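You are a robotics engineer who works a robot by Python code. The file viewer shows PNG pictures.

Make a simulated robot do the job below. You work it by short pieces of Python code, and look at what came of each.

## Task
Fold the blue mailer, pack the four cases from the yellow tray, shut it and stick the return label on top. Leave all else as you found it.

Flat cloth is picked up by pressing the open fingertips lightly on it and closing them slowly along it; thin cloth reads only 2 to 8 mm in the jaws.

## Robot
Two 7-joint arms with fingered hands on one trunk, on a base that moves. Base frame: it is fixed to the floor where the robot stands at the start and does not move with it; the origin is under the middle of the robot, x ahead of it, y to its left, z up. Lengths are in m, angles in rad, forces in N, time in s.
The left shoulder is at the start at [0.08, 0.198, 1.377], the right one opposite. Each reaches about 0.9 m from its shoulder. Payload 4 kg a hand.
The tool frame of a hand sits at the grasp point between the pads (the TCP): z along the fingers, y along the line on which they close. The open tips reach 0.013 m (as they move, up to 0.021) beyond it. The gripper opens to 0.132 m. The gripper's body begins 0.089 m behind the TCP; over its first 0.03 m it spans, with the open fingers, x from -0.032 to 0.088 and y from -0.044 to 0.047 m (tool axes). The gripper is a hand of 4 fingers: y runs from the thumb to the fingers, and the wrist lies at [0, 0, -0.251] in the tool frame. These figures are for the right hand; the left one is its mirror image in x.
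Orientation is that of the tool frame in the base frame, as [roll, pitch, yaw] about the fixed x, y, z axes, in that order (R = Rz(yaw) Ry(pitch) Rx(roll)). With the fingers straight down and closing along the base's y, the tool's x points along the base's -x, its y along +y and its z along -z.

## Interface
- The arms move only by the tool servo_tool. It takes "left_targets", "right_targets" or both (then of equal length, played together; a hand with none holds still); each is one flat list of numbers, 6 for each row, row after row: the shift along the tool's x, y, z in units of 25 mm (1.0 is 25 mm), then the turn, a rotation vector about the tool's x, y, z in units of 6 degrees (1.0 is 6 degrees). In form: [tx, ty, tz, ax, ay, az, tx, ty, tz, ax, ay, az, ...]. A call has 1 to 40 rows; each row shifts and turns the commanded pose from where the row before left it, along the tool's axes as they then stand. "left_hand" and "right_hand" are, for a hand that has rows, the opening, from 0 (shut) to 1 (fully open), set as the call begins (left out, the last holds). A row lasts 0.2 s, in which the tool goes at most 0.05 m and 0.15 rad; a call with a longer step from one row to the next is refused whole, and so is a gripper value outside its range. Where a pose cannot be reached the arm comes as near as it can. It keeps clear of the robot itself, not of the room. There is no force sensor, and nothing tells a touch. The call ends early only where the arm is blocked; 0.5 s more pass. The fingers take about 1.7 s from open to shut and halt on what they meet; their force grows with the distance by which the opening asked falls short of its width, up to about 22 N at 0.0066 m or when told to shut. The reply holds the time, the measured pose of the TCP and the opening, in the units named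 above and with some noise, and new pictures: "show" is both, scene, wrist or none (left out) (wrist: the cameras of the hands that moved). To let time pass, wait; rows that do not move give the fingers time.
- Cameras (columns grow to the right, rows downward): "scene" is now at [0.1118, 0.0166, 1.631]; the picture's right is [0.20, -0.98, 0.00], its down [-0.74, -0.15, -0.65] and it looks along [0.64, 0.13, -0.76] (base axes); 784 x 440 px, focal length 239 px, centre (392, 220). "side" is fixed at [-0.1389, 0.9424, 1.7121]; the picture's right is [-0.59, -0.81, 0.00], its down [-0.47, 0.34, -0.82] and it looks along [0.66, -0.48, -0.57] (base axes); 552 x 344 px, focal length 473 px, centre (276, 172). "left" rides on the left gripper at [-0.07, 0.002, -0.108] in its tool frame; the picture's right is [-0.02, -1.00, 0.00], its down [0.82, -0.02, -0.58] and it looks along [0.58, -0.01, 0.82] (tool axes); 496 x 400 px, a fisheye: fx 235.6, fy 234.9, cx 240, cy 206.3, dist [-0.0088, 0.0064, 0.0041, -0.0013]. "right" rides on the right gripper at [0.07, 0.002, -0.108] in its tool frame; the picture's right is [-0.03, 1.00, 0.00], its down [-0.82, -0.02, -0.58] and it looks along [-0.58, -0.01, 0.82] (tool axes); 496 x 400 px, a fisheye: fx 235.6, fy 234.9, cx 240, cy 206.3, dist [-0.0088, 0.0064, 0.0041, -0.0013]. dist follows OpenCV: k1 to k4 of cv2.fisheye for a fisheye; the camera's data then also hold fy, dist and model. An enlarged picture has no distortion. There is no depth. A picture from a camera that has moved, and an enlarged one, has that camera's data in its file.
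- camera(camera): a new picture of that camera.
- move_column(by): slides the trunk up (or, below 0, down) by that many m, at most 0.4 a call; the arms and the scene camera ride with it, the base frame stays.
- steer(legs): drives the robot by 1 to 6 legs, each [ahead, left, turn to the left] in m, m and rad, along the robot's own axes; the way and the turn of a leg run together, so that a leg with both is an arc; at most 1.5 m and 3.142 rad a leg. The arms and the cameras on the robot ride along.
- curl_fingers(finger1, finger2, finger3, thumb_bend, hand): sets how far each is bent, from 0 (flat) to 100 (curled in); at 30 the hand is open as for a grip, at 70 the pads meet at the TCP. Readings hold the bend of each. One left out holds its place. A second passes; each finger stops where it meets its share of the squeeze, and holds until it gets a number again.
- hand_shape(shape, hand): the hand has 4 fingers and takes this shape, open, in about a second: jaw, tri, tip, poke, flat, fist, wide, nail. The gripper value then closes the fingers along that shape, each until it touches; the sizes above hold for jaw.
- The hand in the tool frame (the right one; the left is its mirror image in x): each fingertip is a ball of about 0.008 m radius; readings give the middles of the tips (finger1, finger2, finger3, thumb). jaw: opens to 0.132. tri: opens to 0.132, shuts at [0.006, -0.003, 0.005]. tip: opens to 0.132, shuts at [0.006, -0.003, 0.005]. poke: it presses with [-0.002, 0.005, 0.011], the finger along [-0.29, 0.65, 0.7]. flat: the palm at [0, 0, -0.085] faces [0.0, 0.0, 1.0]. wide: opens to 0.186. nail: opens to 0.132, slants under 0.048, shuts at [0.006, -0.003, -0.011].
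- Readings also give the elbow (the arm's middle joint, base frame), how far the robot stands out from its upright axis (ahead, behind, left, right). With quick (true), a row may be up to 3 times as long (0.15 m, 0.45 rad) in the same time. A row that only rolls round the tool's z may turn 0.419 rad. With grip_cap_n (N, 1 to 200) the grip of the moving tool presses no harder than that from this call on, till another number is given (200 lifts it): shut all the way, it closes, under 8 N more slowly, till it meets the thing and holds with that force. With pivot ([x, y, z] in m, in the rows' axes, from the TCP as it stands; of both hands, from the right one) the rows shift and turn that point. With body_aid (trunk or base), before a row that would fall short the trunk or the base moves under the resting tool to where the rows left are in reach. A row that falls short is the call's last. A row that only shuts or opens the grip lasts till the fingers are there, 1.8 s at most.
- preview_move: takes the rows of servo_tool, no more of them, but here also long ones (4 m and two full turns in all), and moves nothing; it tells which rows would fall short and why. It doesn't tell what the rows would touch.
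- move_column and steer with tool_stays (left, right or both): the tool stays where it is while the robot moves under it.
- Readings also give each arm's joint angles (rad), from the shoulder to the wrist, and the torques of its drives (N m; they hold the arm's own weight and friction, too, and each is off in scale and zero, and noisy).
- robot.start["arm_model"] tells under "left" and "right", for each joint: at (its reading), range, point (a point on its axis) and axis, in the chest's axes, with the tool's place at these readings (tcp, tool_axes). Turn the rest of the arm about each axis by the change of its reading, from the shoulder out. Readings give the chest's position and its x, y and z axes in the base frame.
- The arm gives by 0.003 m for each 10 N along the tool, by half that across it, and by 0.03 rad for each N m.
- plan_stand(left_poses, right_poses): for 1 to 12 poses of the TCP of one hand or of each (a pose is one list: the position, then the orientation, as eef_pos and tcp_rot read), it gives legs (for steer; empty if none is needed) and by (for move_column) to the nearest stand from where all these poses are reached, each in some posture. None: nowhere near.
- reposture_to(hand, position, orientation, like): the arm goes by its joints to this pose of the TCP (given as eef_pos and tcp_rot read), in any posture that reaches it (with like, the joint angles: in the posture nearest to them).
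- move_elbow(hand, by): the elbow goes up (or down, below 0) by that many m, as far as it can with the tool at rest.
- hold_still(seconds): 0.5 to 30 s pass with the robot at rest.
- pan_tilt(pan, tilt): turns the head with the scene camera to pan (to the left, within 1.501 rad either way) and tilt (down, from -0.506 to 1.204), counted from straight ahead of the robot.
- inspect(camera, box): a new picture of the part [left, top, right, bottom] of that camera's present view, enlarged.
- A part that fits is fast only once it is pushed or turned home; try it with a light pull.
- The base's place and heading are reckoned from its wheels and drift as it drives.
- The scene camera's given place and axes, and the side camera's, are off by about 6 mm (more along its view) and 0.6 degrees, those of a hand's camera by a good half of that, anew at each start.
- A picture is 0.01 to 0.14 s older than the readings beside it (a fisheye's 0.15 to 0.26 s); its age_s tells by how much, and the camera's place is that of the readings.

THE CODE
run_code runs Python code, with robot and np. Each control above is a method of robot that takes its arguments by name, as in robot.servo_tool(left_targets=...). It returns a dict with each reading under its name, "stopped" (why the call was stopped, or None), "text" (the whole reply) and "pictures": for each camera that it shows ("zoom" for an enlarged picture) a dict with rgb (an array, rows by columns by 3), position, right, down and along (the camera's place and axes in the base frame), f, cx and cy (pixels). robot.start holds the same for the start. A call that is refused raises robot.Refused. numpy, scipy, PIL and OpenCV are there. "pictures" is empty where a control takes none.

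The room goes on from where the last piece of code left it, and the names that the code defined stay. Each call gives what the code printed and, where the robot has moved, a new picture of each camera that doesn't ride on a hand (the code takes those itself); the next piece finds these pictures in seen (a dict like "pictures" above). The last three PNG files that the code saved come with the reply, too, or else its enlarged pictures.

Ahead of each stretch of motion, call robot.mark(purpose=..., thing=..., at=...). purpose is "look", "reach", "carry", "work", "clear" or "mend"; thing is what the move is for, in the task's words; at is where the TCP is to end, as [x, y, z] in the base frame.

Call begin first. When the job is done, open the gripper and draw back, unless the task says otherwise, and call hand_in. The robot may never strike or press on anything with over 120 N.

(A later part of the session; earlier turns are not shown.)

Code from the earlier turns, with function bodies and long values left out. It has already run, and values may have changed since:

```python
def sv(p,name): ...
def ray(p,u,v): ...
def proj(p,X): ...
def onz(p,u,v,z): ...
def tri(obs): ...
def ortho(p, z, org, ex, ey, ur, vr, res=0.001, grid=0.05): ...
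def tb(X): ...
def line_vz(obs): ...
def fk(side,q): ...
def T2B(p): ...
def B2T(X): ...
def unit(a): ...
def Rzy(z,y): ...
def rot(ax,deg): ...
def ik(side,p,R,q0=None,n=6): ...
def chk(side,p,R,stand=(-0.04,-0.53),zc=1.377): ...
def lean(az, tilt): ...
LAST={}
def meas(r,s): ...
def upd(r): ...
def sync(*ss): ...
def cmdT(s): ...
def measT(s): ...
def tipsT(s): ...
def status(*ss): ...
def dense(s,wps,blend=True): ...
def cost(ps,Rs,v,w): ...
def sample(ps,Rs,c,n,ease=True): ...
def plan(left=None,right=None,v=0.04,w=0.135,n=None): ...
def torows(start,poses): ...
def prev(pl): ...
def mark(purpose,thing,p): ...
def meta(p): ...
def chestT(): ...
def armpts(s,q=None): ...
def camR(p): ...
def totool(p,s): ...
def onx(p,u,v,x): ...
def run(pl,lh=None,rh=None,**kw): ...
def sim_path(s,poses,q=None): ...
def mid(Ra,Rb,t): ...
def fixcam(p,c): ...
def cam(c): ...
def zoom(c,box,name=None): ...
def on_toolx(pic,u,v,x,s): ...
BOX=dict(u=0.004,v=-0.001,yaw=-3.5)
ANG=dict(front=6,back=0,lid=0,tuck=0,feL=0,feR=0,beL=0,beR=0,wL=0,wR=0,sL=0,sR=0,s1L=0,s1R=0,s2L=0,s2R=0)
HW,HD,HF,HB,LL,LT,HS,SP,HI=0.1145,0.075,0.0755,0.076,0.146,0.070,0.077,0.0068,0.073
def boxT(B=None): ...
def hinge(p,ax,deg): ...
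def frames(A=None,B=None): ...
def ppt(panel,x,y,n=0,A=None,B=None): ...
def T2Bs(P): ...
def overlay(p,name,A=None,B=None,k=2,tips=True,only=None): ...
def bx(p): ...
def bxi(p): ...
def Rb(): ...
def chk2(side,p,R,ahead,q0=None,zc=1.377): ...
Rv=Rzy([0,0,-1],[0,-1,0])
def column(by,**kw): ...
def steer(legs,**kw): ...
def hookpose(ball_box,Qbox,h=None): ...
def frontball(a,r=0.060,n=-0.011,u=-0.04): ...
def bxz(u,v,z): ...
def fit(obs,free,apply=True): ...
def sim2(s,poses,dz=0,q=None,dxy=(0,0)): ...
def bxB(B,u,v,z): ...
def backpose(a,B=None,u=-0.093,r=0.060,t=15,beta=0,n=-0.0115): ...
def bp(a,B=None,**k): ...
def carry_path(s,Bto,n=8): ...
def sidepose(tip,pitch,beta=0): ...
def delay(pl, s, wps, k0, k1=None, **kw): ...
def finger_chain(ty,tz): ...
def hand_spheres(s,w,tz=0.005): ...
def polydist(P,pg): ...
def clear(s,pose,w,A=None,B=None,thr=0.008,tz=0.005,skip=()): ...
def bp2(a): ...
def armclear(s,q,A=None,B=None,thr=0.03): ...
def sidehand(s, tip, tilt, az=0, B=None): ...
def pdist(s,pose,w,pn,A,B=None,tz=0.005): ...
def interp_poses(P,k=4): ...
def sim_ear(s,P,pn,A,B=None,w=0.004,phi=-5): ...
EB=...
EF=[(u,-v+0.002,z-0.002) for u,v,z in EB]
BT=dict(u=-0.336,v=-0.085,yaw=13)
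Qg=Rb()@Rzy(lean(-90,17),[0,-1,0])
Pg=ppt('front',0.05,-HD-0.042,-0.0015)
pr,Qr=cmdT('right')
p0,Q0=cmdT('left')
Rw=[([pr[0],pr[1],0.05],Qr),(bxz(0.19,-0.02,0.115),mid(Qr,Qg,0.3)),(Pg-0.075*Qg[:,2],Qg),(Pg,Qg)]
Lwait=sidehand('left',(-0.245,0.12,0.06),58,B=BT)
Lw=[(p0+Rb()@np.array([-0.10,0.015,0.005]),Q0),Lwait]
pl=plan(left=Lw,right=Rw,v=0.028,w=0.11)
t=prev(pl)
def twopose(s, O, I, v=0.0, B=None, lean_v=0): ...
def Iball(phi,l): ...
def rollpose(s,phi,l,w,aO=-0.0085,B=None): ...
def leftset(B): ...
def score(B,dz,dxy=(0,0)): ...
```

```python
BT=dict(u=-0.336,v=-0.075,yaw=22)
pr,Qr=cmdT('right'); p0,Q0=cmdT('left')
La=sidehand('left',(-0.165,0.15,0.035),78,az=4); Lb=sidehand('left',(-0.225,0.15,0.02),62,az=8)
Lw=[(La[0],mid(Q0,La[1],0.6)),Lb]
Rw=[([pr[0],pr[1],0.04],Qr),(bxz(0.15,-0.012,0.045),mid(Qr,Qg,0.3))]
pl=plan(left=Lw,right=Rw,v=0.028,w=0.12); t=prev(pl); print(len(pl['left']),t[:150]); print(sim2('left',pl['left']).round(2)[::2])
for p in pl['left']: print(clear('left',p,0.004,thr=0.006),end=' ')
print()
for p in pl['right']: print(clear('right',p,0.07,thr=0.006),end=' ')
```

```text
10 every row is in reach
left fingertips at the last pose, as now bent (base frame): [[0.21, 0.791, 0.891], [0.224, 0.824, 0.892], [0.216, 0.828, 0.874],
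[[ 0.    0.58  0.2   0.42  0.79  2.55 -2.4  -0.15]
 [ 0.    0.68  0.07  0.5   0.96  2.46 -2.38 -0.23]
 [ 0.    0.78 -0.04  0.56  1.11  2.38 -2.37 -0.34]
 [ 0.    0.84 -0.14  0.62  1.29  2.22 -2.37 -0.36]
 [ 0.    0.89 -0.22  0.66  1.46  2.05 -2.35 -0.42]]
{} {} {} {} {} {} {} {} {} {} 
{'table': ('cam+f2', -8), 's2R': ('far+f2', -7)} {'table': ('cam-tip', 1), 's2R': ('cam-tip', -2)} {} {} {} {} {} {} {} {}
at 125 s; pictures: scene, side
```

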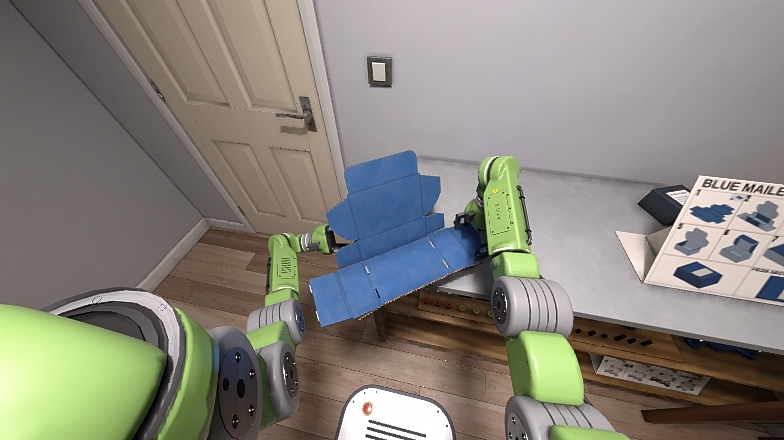

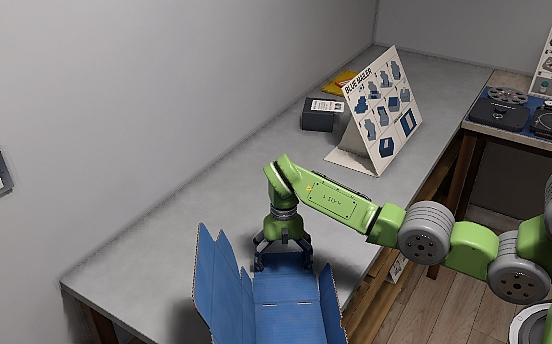

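```python
mark('reach','front wall of the blue mailer',Pg)
run(pl); column(0.09)
Lwait=sidehand('left',(-0.24,0.13,0.06),52,az=6,B=BT)
Rw=[(Pg-0.07*Qg[:,2],Qg),(Pg,Qg)]
pl=plan(left=[Lwait],right=Rw,v=0.028,w=0.11); t=prev(pl); print(len(pl['left']),t[:150]); print(sim2('right',pl['right']).round(2)[::3])
for p in pl['right']: print(clear('right',p,0.06,thr=0.006),end=' ')
if t.startswith('every'):
    run(pl,rh=0.3); status()
    zr=zoom('right',[60,20,420,330]); overlay(zr,'a.png',k=1)
    zl=zoom('left',[60,20,420,330]); overlay(zl,'b.png',k=2)
```

```text
9 every row is in reach
left fingertips at the last pose, as now bent (base frame): [[0.343, 0.87, 0.93], [0.366, 0.898, 0.931], [0.357, 0.906, 0.915], 
[[ 0.   -0.23 -0.17  1.51  0.62  2.3   2.37 -1.26]
 [ 0.   -0.29 -0.65  1.57  1.12  2.37  2.31 -1.16]
 [ 0.   -0.35 -0.8   1.37  1.45  2.48  2.15 -1.  ]]
{} {} {} {} {} {} {} {} {} t 133.0 stopped None
left p [-0.612  -0.0486  0.0722] err mm [-1.3 -2.4  1.1] rot err deg [ 0.1 -0.1  0.1] w 0.0043 jaw [69.0, 69.0, 69.0, 68.0]
  q [0.637, 0.522, 0.307, 0.84, 1.67, -2.166, -0.829] tq [0.05, 9.74, 10.44, 6.67, 1.17, 0.45, -0.14]
  tips [[-0.5942, -0.0589, 0.0762], [-0.6126, -0.0282, 0.0776], [-0.622, -0.0334, 0.0608], [-0.6056, -0.0655, 0.0617]]
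right p [-0.2215 -0.2368  0.0485] err mm [-1.6 -1.3  1.5] rot err deg [-0.2 -0.2 -0.2] w 0.0388 jaw [58.0, 58.0, 58.0, 58.0]
  q [-0.368, -0.785, 1.346, 1.347, 2.564, 1.981, -0.895] tq [-0.33, 6.42, 9.9, 8.03, 0.0, -0.22, -0.01]
  tips [[-0.1926, -0.2461, 0.0354], [-0.2221, -0.2666, 0.0365], [-0.2522, -0.2239, 0.0517], [-0.2225, -0.2025, 0.0521]]
at 133 s; pictures: scene, side, a.png, b.png
```

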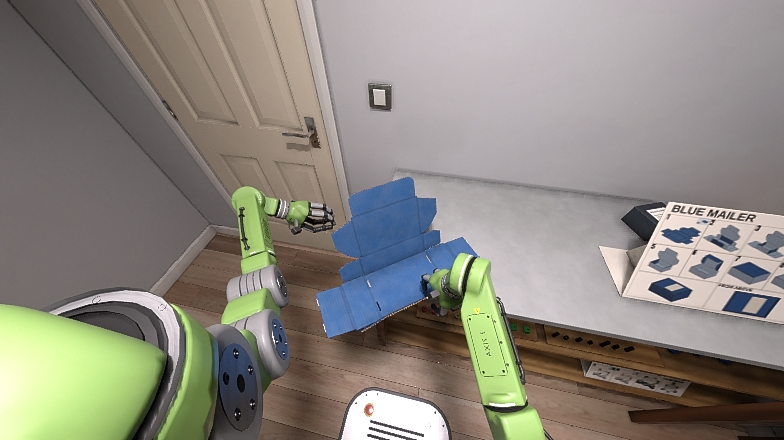

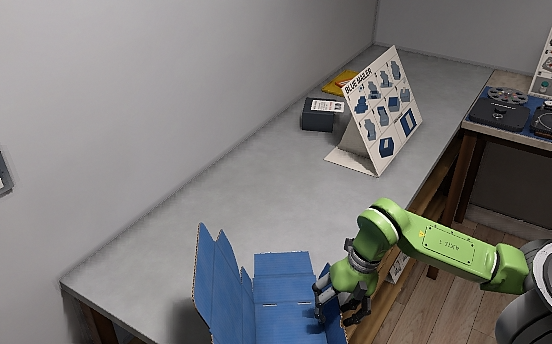

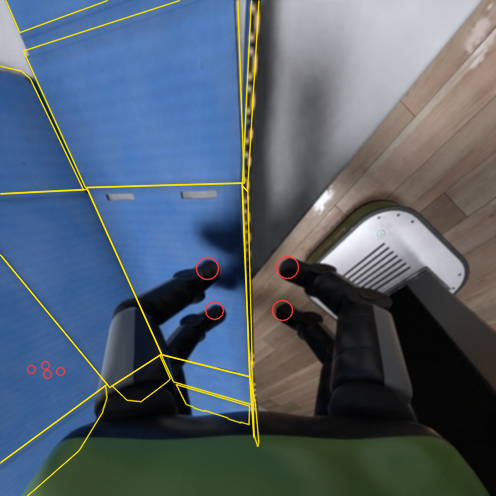

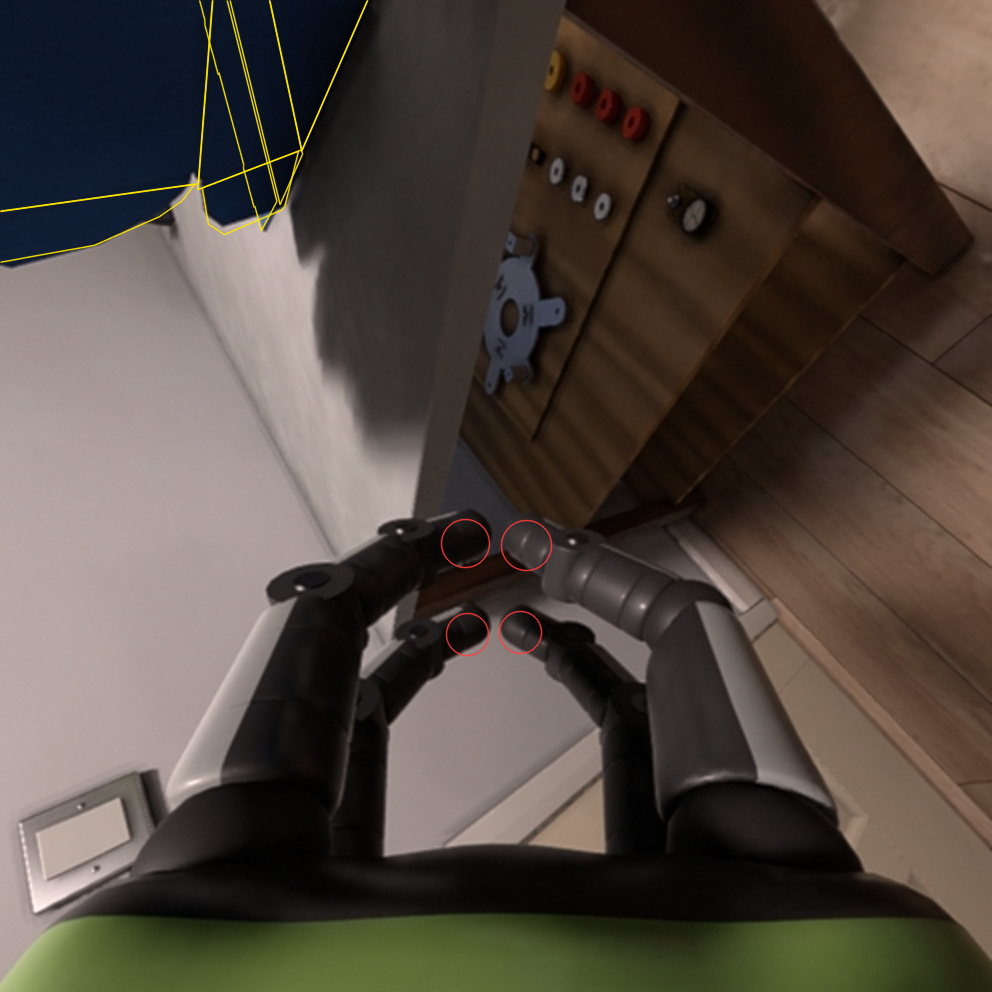

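```python
upd(robot.servo_tool(right_targets=[0]*6,right_hand=0.0)); print(LAST['right_grip_width'])
cp=carry_path('right',BT,4); mark('carry','blue mailer',cp[-1][0])
pl=plan(right=cp,v=0.025); t=prev(pl); print(t[:80])
run(pl); BOX.update(BT); status('right')
zs=zoom('scene',[280,160,500,335]); overlay(zs,'b.png',k=2)
```

```text
0.0001
every row is in reach
right fingertips at the last pose, as now bent (base frame
t 137.2 stopped None
right p [-0.258  -0.1425  0.0484] err mm [-2.3 -2.   1.4] rot err deg [ 0.1 -0.2  0.3] w 0.0001 jaw [71.0, 71.0, 71.0, 71.0]
  q [-0.414, -0.274, 1.084, 1.129, 2.464, 2.011, -0.648] tq [-0.07, 10.9, 11.27, 8.55, -0.07, -0.35, 0.01]
  tips [[-0.2398, -0.1392, 0.0417], [-0.2731, -0.1538, 0.0415], [-0.2771, -0.1427, 0.046], [-0.243, -0.1288, 0.0461]]
at 137 s; pictures: scene, side, b.png
```

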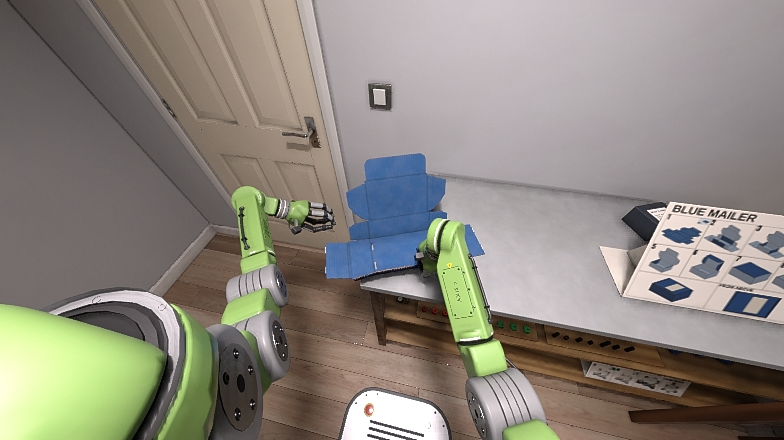

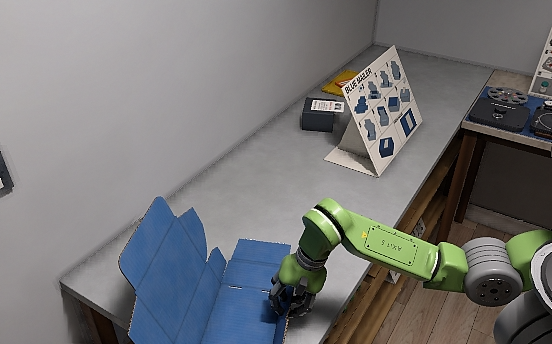

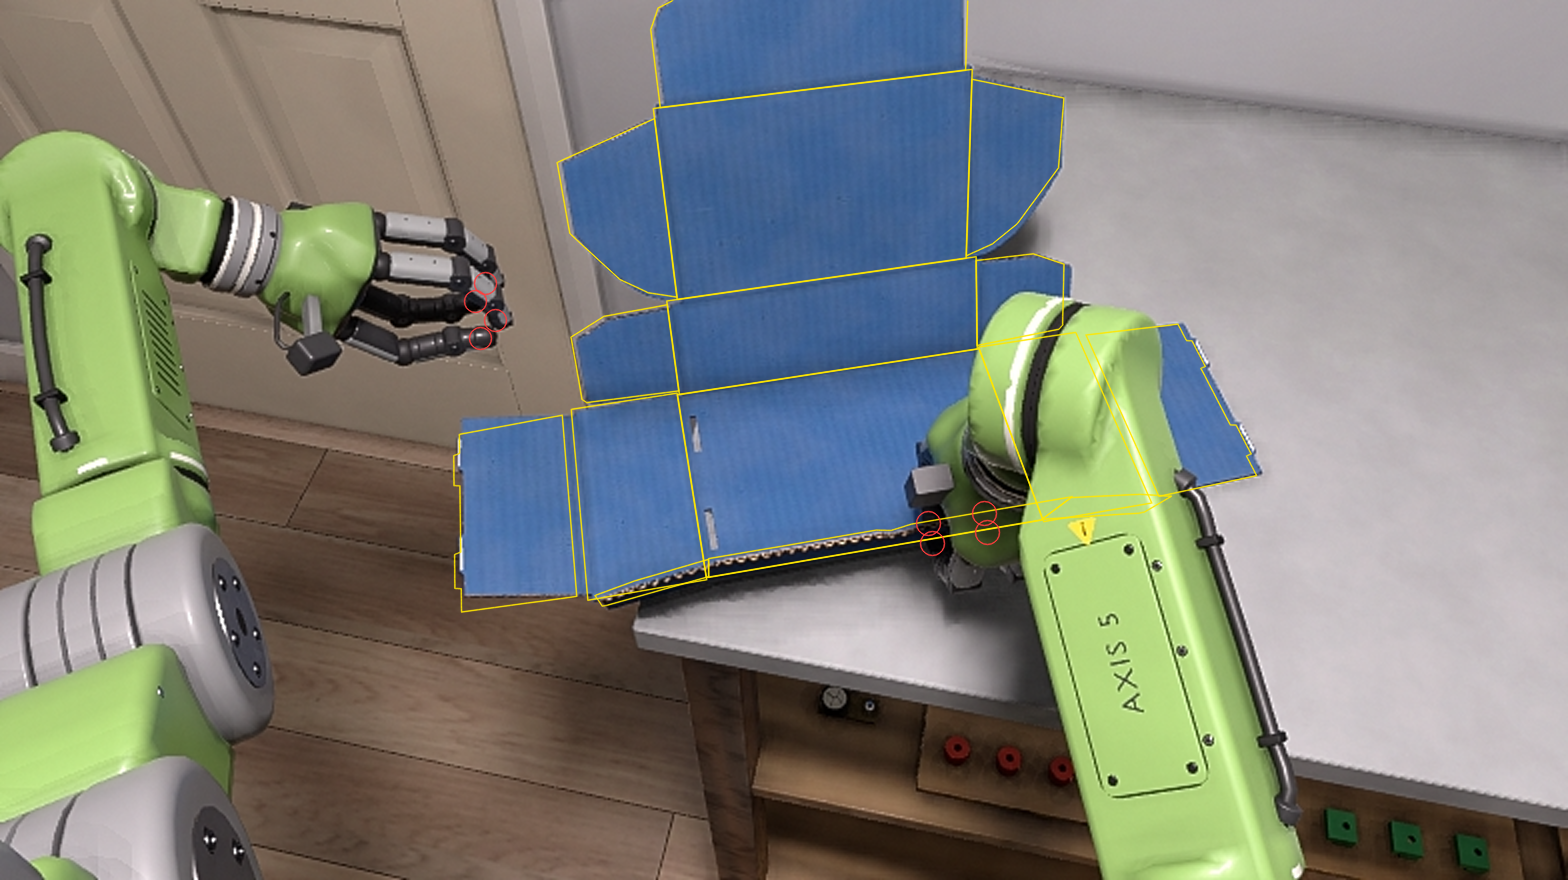

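```python
import inspect as _ins
status('left','right')
print(BOX, ANG)
p=zoom('scene',[280,160,500,335],'z0')
overlay(p,'ov0')
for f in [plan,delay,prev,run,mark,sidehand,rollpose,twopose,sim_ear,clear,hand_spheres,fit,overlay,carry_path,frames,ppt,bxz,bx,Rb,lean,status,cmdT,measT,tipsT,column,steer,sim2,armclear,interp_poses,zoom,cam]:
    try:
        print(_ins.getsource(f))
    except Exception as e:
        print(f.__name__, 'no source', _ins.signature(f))
```

```text
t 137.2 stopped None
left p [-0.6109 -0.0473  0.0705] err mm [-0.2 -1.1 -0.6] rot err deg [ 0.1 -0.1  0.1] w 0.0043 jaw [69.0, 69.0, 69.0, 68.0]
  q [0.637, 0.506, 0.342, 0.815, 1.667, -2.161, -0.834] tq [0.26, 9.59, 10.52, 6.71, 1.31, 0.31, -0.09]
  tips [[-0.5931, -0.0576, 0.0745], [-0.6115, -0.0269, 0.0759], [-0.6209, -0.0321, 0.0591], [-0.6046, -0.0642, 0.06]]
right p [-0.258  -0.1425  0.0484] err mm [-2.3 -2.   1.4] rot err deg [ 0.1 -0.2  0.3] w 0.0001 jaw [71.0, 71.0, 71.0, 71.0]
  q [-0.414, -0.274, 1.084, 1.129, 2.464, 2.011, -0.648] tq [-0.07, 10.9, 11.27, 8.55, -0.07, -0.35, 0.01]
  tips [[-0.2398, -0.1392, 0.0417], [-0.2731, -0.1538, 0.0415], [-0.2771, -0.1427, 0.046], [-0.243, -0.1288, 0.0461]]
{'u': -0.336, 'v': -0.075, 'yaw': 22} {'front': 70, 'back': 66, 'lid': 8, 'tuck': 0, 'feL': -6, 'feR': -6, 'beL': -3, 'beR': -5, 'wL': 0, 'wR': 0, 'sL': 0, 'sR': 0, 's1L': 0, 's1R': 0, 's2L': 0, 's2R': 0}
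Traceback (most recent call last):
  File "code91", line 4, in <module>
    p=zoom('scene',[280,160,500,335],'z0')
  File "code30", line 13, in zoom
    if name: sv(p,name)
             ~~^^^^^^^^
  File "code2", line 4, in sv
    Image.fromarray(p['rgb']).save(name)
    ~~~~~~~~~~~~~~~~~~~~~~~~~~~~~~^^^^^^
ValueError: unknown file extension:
at 137 s; pictures: 276_zoom.png
```

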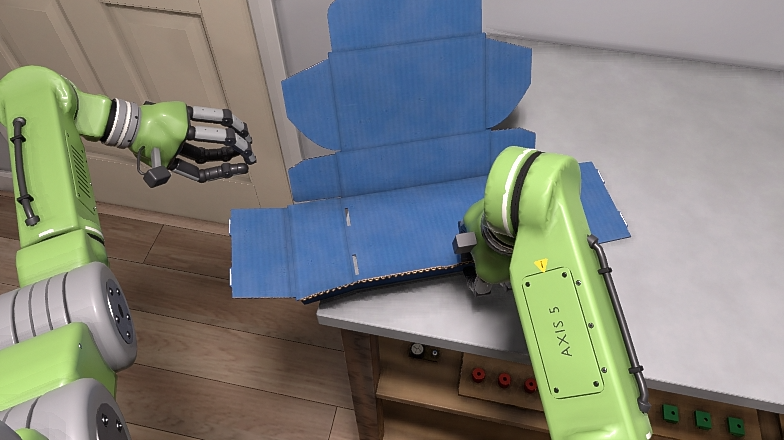

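```python
import inspect as _ins
p=zoom('scene',[280,160,500,335],None)
overlay(p,'ov0.png')
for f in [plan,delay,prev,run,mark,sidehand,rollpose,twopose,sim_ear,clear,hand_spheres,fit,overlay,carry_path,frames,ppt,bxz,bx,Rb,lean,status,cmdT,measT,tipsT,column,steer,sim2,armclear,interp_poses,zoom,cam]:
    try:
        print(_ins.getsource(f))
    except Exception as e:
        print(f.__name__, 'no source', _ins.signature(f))
```

```text
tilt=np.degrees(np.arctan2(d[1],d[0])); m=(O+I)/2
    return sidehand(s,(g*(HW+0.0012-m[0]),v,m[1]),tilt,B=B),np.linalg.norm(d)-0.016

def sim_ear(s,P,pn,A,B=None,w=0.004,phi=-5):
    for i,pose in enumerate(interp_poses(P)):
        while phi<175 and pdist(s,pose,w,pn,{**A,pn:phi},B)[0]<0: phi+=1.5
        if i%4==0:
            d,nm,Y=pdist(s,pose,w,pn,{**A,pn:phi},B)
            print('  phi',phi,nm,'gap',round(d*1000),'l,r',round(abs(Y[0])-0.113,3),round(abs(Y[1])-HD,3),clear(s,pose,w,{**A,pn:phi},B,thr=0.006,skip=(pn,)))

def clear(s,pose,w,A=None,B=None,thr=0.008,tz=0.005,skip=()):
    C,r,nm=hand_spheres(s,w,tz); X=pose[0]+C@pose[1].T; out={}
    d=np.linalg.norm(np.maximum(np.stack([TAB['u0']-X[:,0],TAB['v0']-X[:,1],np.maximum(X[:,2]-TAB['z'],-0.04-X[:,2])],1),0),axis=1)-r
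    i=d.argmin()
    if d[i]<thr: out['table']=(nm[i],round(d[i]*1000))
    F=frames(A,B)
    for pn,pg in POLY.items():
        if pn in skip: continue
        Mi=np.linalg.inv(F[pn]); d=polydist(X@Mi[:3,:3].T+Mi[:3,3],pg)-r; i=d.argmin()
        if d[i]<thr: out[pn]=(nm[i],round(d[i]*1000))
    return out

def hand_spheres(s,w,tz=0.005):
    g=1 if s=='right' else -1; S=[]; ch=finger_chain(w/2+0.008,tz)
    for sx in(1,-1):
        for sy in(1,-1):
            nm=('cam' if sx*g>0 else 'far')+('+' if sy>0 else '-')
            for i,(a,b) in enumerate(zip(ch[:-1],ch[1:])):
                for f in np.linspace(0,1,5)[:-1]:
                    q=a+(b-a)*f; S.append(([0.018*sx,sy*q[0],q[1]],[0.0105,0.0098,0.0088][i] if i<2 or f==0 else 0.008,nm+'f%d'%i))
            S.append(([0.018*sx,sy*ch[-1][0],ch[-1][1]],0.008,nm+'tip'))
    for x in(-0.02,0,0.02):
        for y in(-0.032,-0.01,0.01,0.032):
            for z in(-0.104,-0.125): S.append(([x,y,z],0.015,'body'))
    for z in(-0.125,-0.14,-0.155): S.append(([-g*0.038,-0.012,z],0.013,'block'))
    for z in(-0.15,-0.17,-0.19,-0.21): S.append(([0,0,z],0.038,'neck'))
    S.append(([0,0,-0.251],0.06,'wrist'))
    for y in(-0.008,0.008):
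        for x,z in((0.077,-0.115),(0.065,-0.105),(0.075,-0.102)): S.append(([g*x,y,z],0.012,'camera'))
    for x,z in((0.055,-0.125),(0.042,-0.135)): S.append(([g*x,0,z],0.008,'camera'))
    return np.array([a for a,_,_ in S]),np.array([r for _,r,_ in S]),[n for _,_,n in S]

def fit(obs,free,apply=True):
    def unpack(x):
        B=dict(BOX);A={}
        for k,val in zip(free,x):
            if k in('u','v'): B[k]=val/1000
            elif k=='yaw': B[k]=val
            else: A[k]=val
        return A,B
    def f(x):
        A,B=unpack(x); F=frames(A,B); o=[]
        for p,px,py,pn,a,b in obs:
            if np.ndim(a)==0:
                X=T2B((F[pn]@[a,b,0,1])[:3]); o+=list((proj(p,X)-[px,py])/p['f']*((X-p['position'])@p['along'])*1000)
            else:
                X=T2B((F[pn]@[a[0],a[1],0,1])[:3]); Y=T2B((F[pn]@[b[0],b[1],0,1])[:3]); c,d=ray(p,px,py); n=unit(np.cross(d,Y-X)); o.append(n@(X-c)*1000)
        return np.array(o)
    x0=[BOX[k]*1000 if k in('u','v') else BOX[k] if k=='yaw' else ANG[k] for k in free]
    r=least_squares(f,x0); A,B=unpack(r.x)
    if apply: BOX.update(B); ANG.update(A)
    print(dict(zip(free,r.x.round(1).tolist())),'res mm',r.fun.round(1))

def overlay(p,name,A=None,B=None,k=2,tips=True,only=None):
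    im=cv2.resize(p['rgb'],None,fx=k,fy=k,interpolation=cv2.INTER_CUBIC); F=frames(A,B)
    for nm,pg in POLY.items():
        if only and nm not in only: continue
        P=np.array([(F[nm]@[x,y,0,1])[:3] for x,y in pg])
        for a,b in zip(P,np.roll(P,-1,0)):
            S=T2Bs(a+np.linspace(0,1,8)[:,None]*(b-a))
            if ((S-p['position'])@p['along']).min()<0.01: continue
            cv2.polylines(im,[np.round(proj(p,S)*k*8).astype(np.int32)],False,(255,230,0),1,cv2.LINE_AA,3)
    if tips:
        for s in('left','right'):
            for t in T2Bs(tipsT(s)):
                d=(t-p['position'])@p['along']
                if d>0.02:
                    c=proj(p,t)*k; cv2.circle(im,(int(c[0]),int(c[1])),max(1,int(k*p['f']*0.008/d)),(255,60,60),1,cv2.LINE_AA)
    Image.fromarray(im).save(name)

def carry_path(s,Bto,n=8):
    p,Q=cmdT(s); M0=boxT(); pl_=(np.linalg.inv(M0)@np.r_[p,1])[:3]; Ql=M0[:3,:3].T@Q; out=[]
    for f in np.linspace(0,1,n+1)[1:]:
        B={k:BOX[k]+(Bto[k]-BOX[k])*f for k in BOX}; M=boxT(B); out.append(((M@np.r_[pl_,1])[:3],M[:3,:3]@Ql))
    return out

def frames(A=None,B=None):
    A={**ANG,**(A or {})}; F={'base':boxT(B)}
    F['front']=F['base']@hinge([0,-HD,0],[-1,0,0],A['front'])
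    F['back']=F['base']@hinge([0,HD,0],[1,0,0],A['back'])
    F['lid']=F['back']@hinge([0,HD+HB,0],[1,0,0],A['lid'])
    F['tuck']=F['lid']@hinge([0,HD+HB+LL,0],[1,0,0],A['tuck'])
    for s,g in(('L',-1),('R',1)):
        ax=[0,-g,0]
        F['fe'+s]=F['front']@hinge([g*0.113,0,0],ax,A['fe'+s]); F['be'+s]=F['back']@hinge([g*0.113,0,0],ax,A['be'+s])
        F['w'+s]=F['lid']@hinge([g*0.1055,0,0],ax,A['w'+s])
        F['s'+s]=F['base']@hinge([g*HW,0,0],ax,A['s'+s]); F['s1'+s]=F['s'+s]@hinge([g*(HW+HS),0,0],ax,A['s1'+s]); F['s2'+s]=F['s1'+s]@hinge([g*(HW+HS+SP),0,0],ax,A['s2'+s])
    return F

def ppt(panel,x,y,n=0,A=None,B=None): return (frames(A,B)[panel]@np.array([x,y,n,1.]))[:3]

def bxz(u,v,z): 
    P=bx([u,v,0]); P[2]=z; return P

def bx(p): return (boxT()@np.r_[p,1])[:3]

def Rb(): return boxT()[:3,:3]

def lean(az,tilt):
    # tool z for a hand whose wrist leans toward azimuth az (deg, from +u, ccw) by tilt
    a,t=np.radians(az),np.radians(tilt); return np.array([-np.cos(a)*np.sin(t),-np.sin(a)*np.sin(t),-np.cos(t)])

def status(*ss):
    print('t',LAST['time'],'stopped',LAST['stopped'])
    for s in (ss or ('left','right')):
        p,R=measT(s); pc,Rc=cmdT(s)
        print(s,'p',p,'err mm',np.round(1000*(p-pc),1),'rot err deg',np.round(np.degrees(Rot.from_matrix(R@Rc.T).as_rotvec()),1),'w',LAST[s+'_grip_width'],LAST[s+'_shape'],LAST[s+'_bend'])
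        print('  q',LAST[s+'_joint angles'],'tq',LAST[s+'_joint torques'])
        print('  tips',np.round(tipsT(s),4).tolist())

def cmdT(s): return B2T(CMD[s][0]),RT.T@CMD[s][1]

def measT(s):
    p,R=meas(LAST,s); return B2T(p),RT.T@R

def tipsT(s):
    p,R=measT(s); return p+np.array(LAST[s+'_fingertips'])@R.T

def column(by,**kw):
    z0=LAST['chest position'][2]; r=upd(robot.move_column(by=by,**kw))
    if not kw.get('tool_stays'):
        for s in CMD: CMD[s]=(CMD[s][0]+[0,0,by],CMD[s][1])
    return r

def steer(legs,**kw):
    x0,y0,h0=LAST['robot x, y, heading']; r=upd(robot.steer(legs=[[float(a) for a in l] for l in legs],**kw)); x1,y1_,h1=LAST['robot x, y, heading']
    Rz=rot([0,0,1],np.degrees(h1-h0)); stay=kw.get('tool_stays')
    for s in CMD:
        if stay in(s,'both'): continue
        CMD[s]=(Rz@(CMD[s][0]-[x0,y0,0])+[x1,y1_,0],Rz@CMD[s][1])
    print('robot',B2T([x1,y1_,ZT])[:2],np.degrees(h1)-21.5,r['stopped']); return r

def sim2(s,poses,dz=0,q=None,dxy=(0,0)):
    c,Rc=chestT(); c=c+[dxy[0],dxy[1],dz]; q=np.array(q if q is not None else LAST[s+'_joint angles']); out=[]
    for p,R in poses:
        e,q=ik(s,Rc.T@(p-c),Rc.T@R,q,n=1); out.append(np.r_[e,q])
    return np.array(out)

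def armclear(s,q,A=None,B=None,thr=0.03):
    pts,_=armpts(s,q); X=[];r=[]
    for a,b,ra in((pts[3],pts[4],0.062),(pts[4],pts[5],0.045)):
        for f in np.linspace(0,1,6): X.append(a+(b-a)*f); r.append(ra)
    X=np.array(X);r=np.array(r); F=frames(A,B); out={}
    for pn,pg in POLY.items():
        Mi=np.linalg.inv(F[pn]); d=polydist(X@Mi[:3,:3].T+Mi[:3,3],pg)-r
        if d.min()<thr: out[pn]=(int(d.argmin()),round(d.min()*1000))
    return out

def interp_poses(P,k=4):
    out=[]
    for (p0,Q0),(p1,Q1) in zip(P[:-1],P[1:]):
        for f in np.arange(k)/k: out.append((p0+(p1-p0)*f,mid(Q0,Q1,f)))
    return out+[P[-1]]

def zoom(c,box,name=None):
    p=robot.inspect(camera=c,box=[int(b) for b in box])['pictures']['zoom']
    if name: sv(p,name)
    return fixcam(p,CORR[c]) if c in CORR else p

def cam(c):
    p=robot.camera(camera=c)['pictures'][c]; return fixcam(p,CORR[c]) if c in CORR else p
at 137 s; pictures: ov0.png
```

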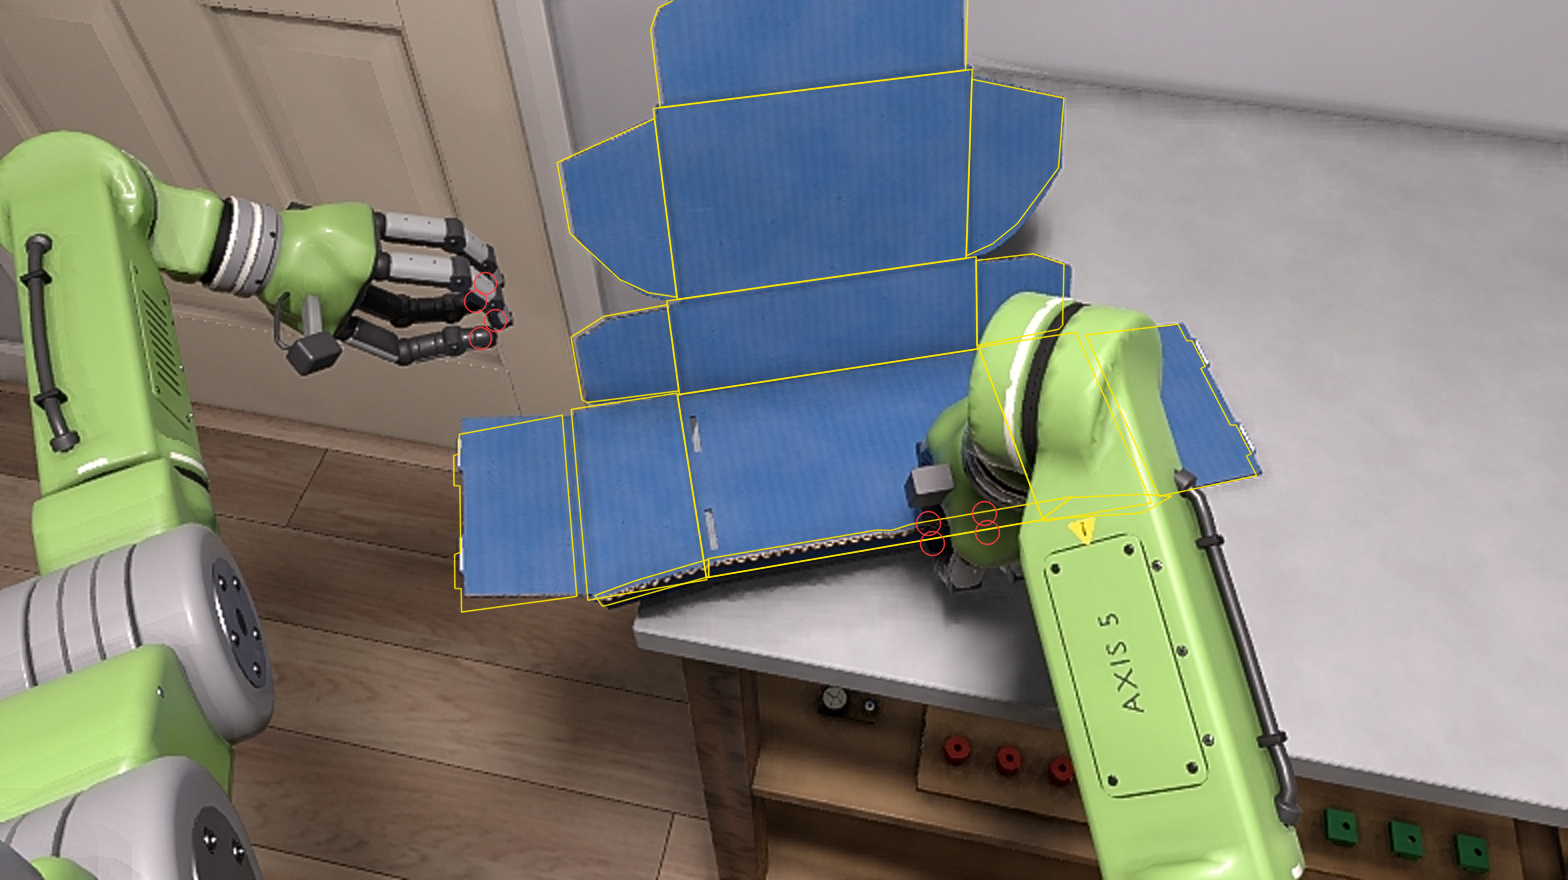

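```python
pz=zoom('scene',[325,225,405,315],'z1.png')
pl_=cam('left'); overlay(pl_,'ovl.png')
pr_=cam('right'); overlay(pr_,'ovr.png')
```

```text
at 137 s; pictures: z1.png, ovl.png, ovr.png
```

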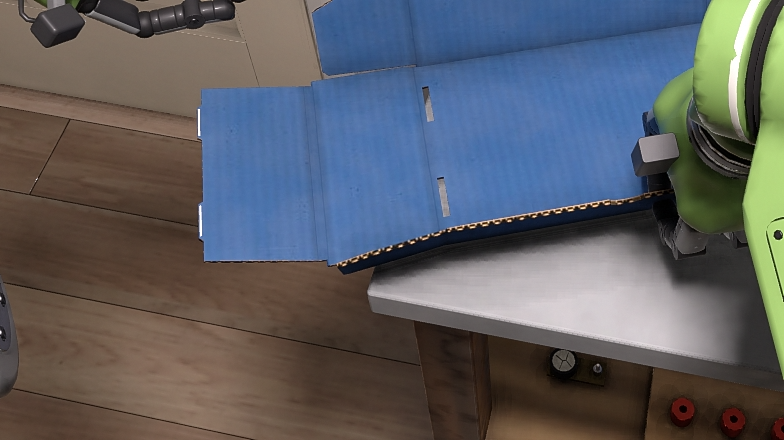

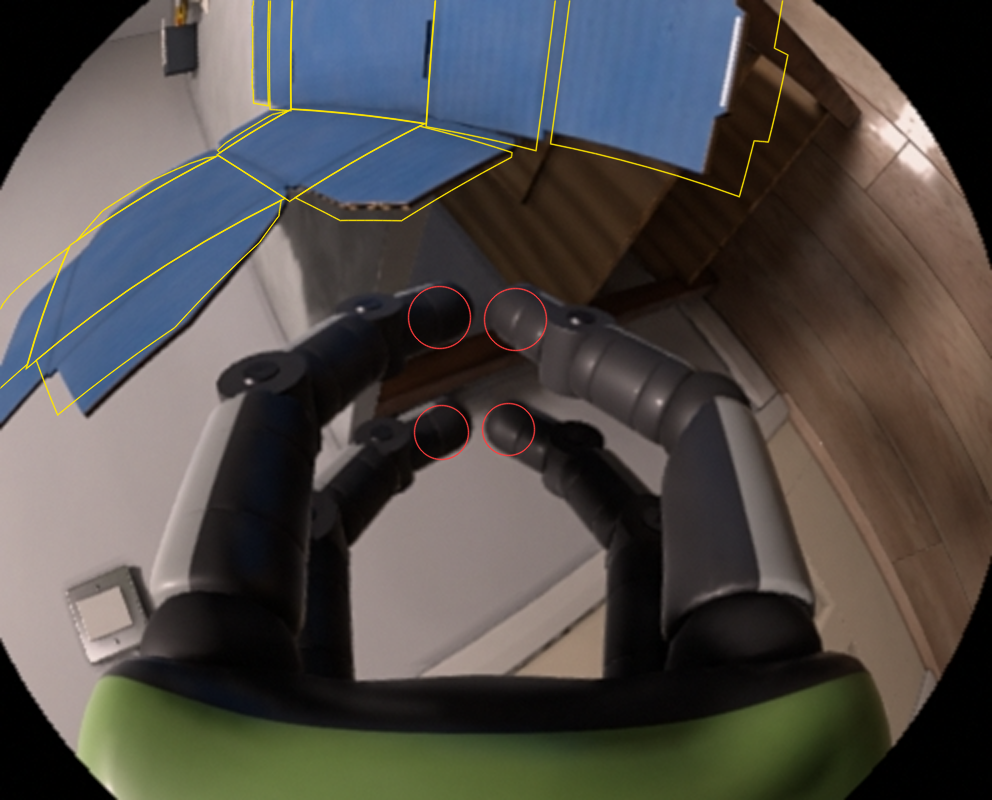

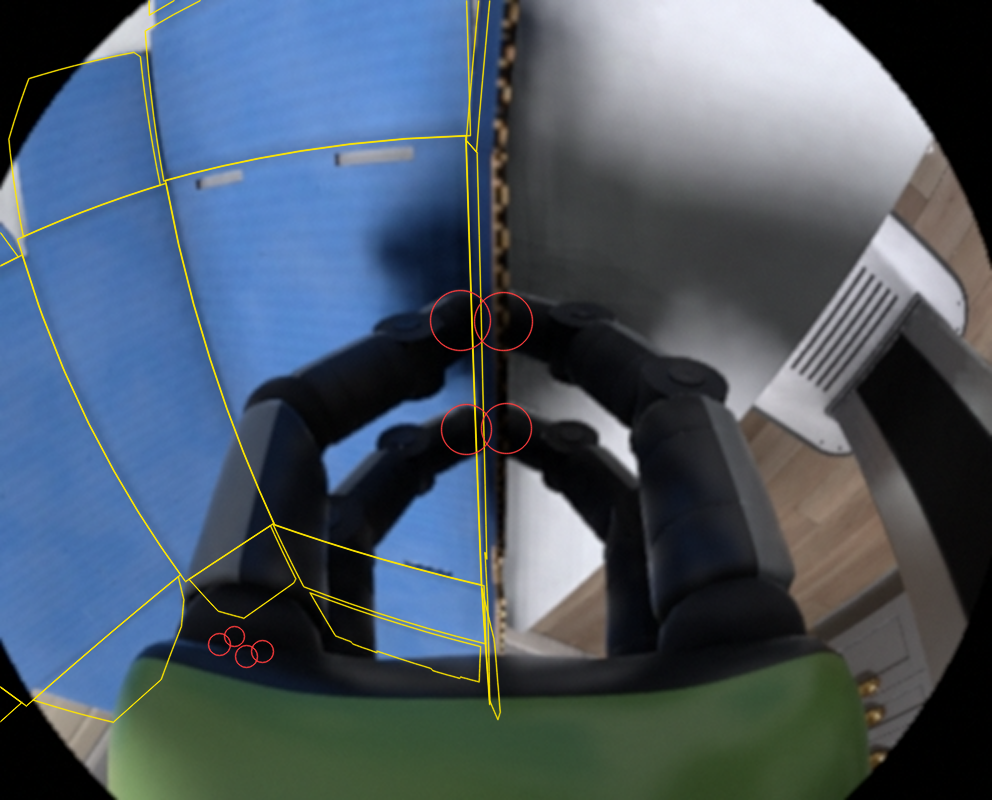

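```python
obs=[(pz,201.5,89,'s2L',-0.2713,0.0695),(pz,205,261,'s2L',-0.2713,-0.0695),(pz,312,81.5,'sL',-0.1915,0.0765),
(pl_,703/2,172/2,'s2L',-0.2713,0.0695),(pl_,427/2,125/2,'base',-0.1145,0.075),(pz,415,66,'base',-0.1145,0.075),(pl_,515/2,150/2,'beL',-0.183,0.079),(pl_,410/2,203/2,'beL',-0.183,0.132),(pl_,90/2,415/2,'wL',-0.171,0.268)]
fit(obs[:6],['u','v','sL','s1L'],apply=False)
fit(obs,['u','v','sL','s1L','back','beL','lid'],apply=False)
```

```text
{'u': -332.8, 'v': -74.5, 'sL': -2.0, 's1L': 16.9} res mm [-0.2  0.2 -0.8  1.5 -0.1  0.2 -2.2  2.6 -1.9 -1.5 -0.5 -0.3]
{'u': -332.6, 'v': -75.7, 'sL': -1.1, 's1L': 16.6, 'back': 67.9, 'beL': -3.2, 'lid': -1.3} res mm [-0.7  0.3 -1.3  1.8 -0.5  0.6 -2.5  1.5 -1.7 -2.4 -0.6  0.8 -1.6 -0.3 -4.7  2.  -2.9  3.3]
at 137 s; pictures: none, as the robot has not moved
```

```python
BOX.update(u=-0.333,v=-0.0748); ANG.update(s1L=9,s2L=9,sL=-1,front=67,back=67,lid=3)
Rh=Rb()@Rv
p0,Q0=cmdT('right'); print(bxi(p0))
W=[(p0+Q0@np.array([0,0,-0.012]),Q0),(bxz(0.052,-0.092,0.085),mid(Q0,Rh,0.5)),(bxz(0.056,-0.06,0.108),mid(Q0,Rh,0.9)),(bxz(0.06,-0.012,0.10),Rh),(bxz(0.06,0,0.06),Rh),(bxz(0.06,0,0.008),Rh)]
plR=plan(right=W,v=0.035)
print(len(plR['right']),prev(plR))
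for i,ps in enumerate(plR['right']):
    w=min(0.09,0.078*0.2*(i+1))
    print(i,bxi(ps[0]).round(3),round(w,3),clear('right',ps,w,thr=0.01), clear('right',ps,0.09,thr=0.01))
print(clear('right',(bxz(0.06,0,0.021),Rh),0.09,{'front':90,'back':90},thr=0.02))
```

```text
[ 0.0471 -0.0898  0.039 ]
8 every row is in reach
right fingertips at the last pose, as now bent (base frame): [[0.471, 0.562, 0.86], [0.446, 0.588, 0.86], [0.455, 0.596, 0.861], [0.48, 0.569, 0.861]]
0 [ 0.048 -0.093  0.055] 0.016 {'front': ('far+tip', 1)} {}
1 [ 0.052 -0.092  0.077] 0.031 {'front': ('cam+tip', -1)} {}
2 [ 0.055 -0.065  0.096] 0.047 {} {}
3 [ 0.058 -0.034  0.096] 0.062 {} {}
4 [ 0.06  -0.009  0.082] 0.078 {} {}
5 [0.06  0.    0.051] 0.09 {} {}
6 [0.06  0.    0.018] 0.09 {'table': ('cam+tip', 8), 'base': ('cam+tip', 5)} {'table': ('cam+tip', 8), 'base': ('cam+tip', 5)}
7 [0.06 0.   0.  ] 0.09 {'table': ('cam+tip', -8), 'base': ('cam+f2', -8), 'front': ('cam+f2', 8), 'back': ('cam-f2', 8)} {'table': ('cam+tip', -8), 'base': ('cam+f2', -8), 'front': ('cam+f2', 8), 'back': ('cam-f2', 8)}
{'table': ('cam+tip', 3), 'base': ('cam+tip', 0), 'front': ('cam+f1', 2), 'back': ('cam-f1', 2), 'lid': ('cam-f0', 9), 'tuck': ('wrist', 5)}
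at 137 s; pictures: scene, side
```

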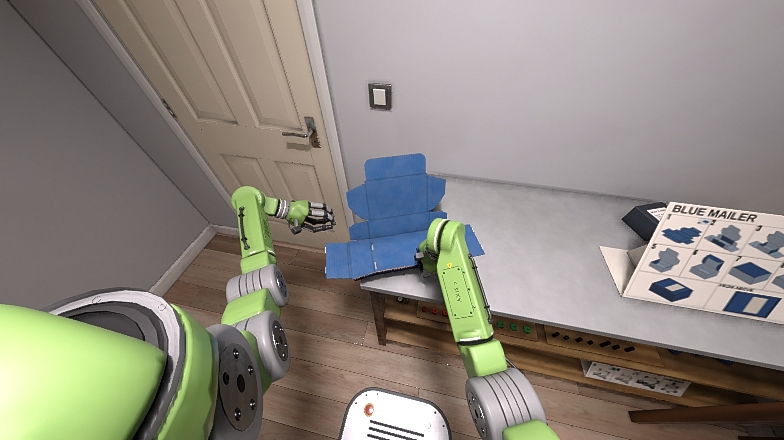

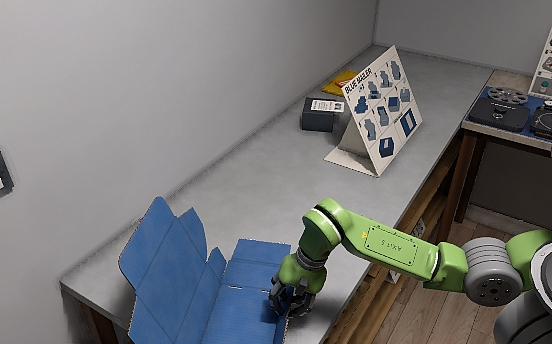

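```python
W=[(p0+Q0@np.array([0,0,-0.012]),Q0),(bxz(0.052,-0.094,0.085),mid(Q0,Rh,0.5)),(bxz(0.056,-0.065,0.11),mid(Q0,Rh,0.9)),(bxz(0.06,-0.015,0.105),Rh),(bxz(0.06,0,0.07),Rh),(bxz(0.06,0,0.026),Rh)]
plR=plan(right=W,v=0.03)
plR['right']=[(p0,Q0)]+plR['right']+[(bxz(0.06,0,0.016),Rh),(bxz(0.06,0,0.008),Rh)]
mark('reach','blue mailer (hold its floor)',bxz(0.06,0,0.02))
r=run(plR,rh=0.63)
status('right')
p=zoom('scene',[280,160,500,335],None); overlay(p,'ov0.png')
pr_=cam('right'); overlay(pr_,'ovr.png')
pl_=cam('left'); overlay(pl_,'ovl.png')
```

```text
t 141.7 stopped None
right p [-0.2799 -0.0517  0.0232] err mm [-2.6  0.6 15.2] rot err deg [ 0.1  0.  -0. ] w 0.0816 jaw [44.0, 44.0, 46.0, 45.0]
  q [-0.379, 0.583, 0.55, 0.513, 2.471, 2.016, -0.679] tq [0.16, 7.8, 1.43, 1.56, -0.3, -0.91, -0.01]
  tips [[-0.2441, -0.0923, 0.0177], [-0.2778, -0.1059, 0.0179], [-0.3152, -0.0141, 0.0183], [-0.2809, 0.0016, 0.0168]]
at 142 s; pictures: scene, side, ov0.png, ovr.png, ovl.png
```

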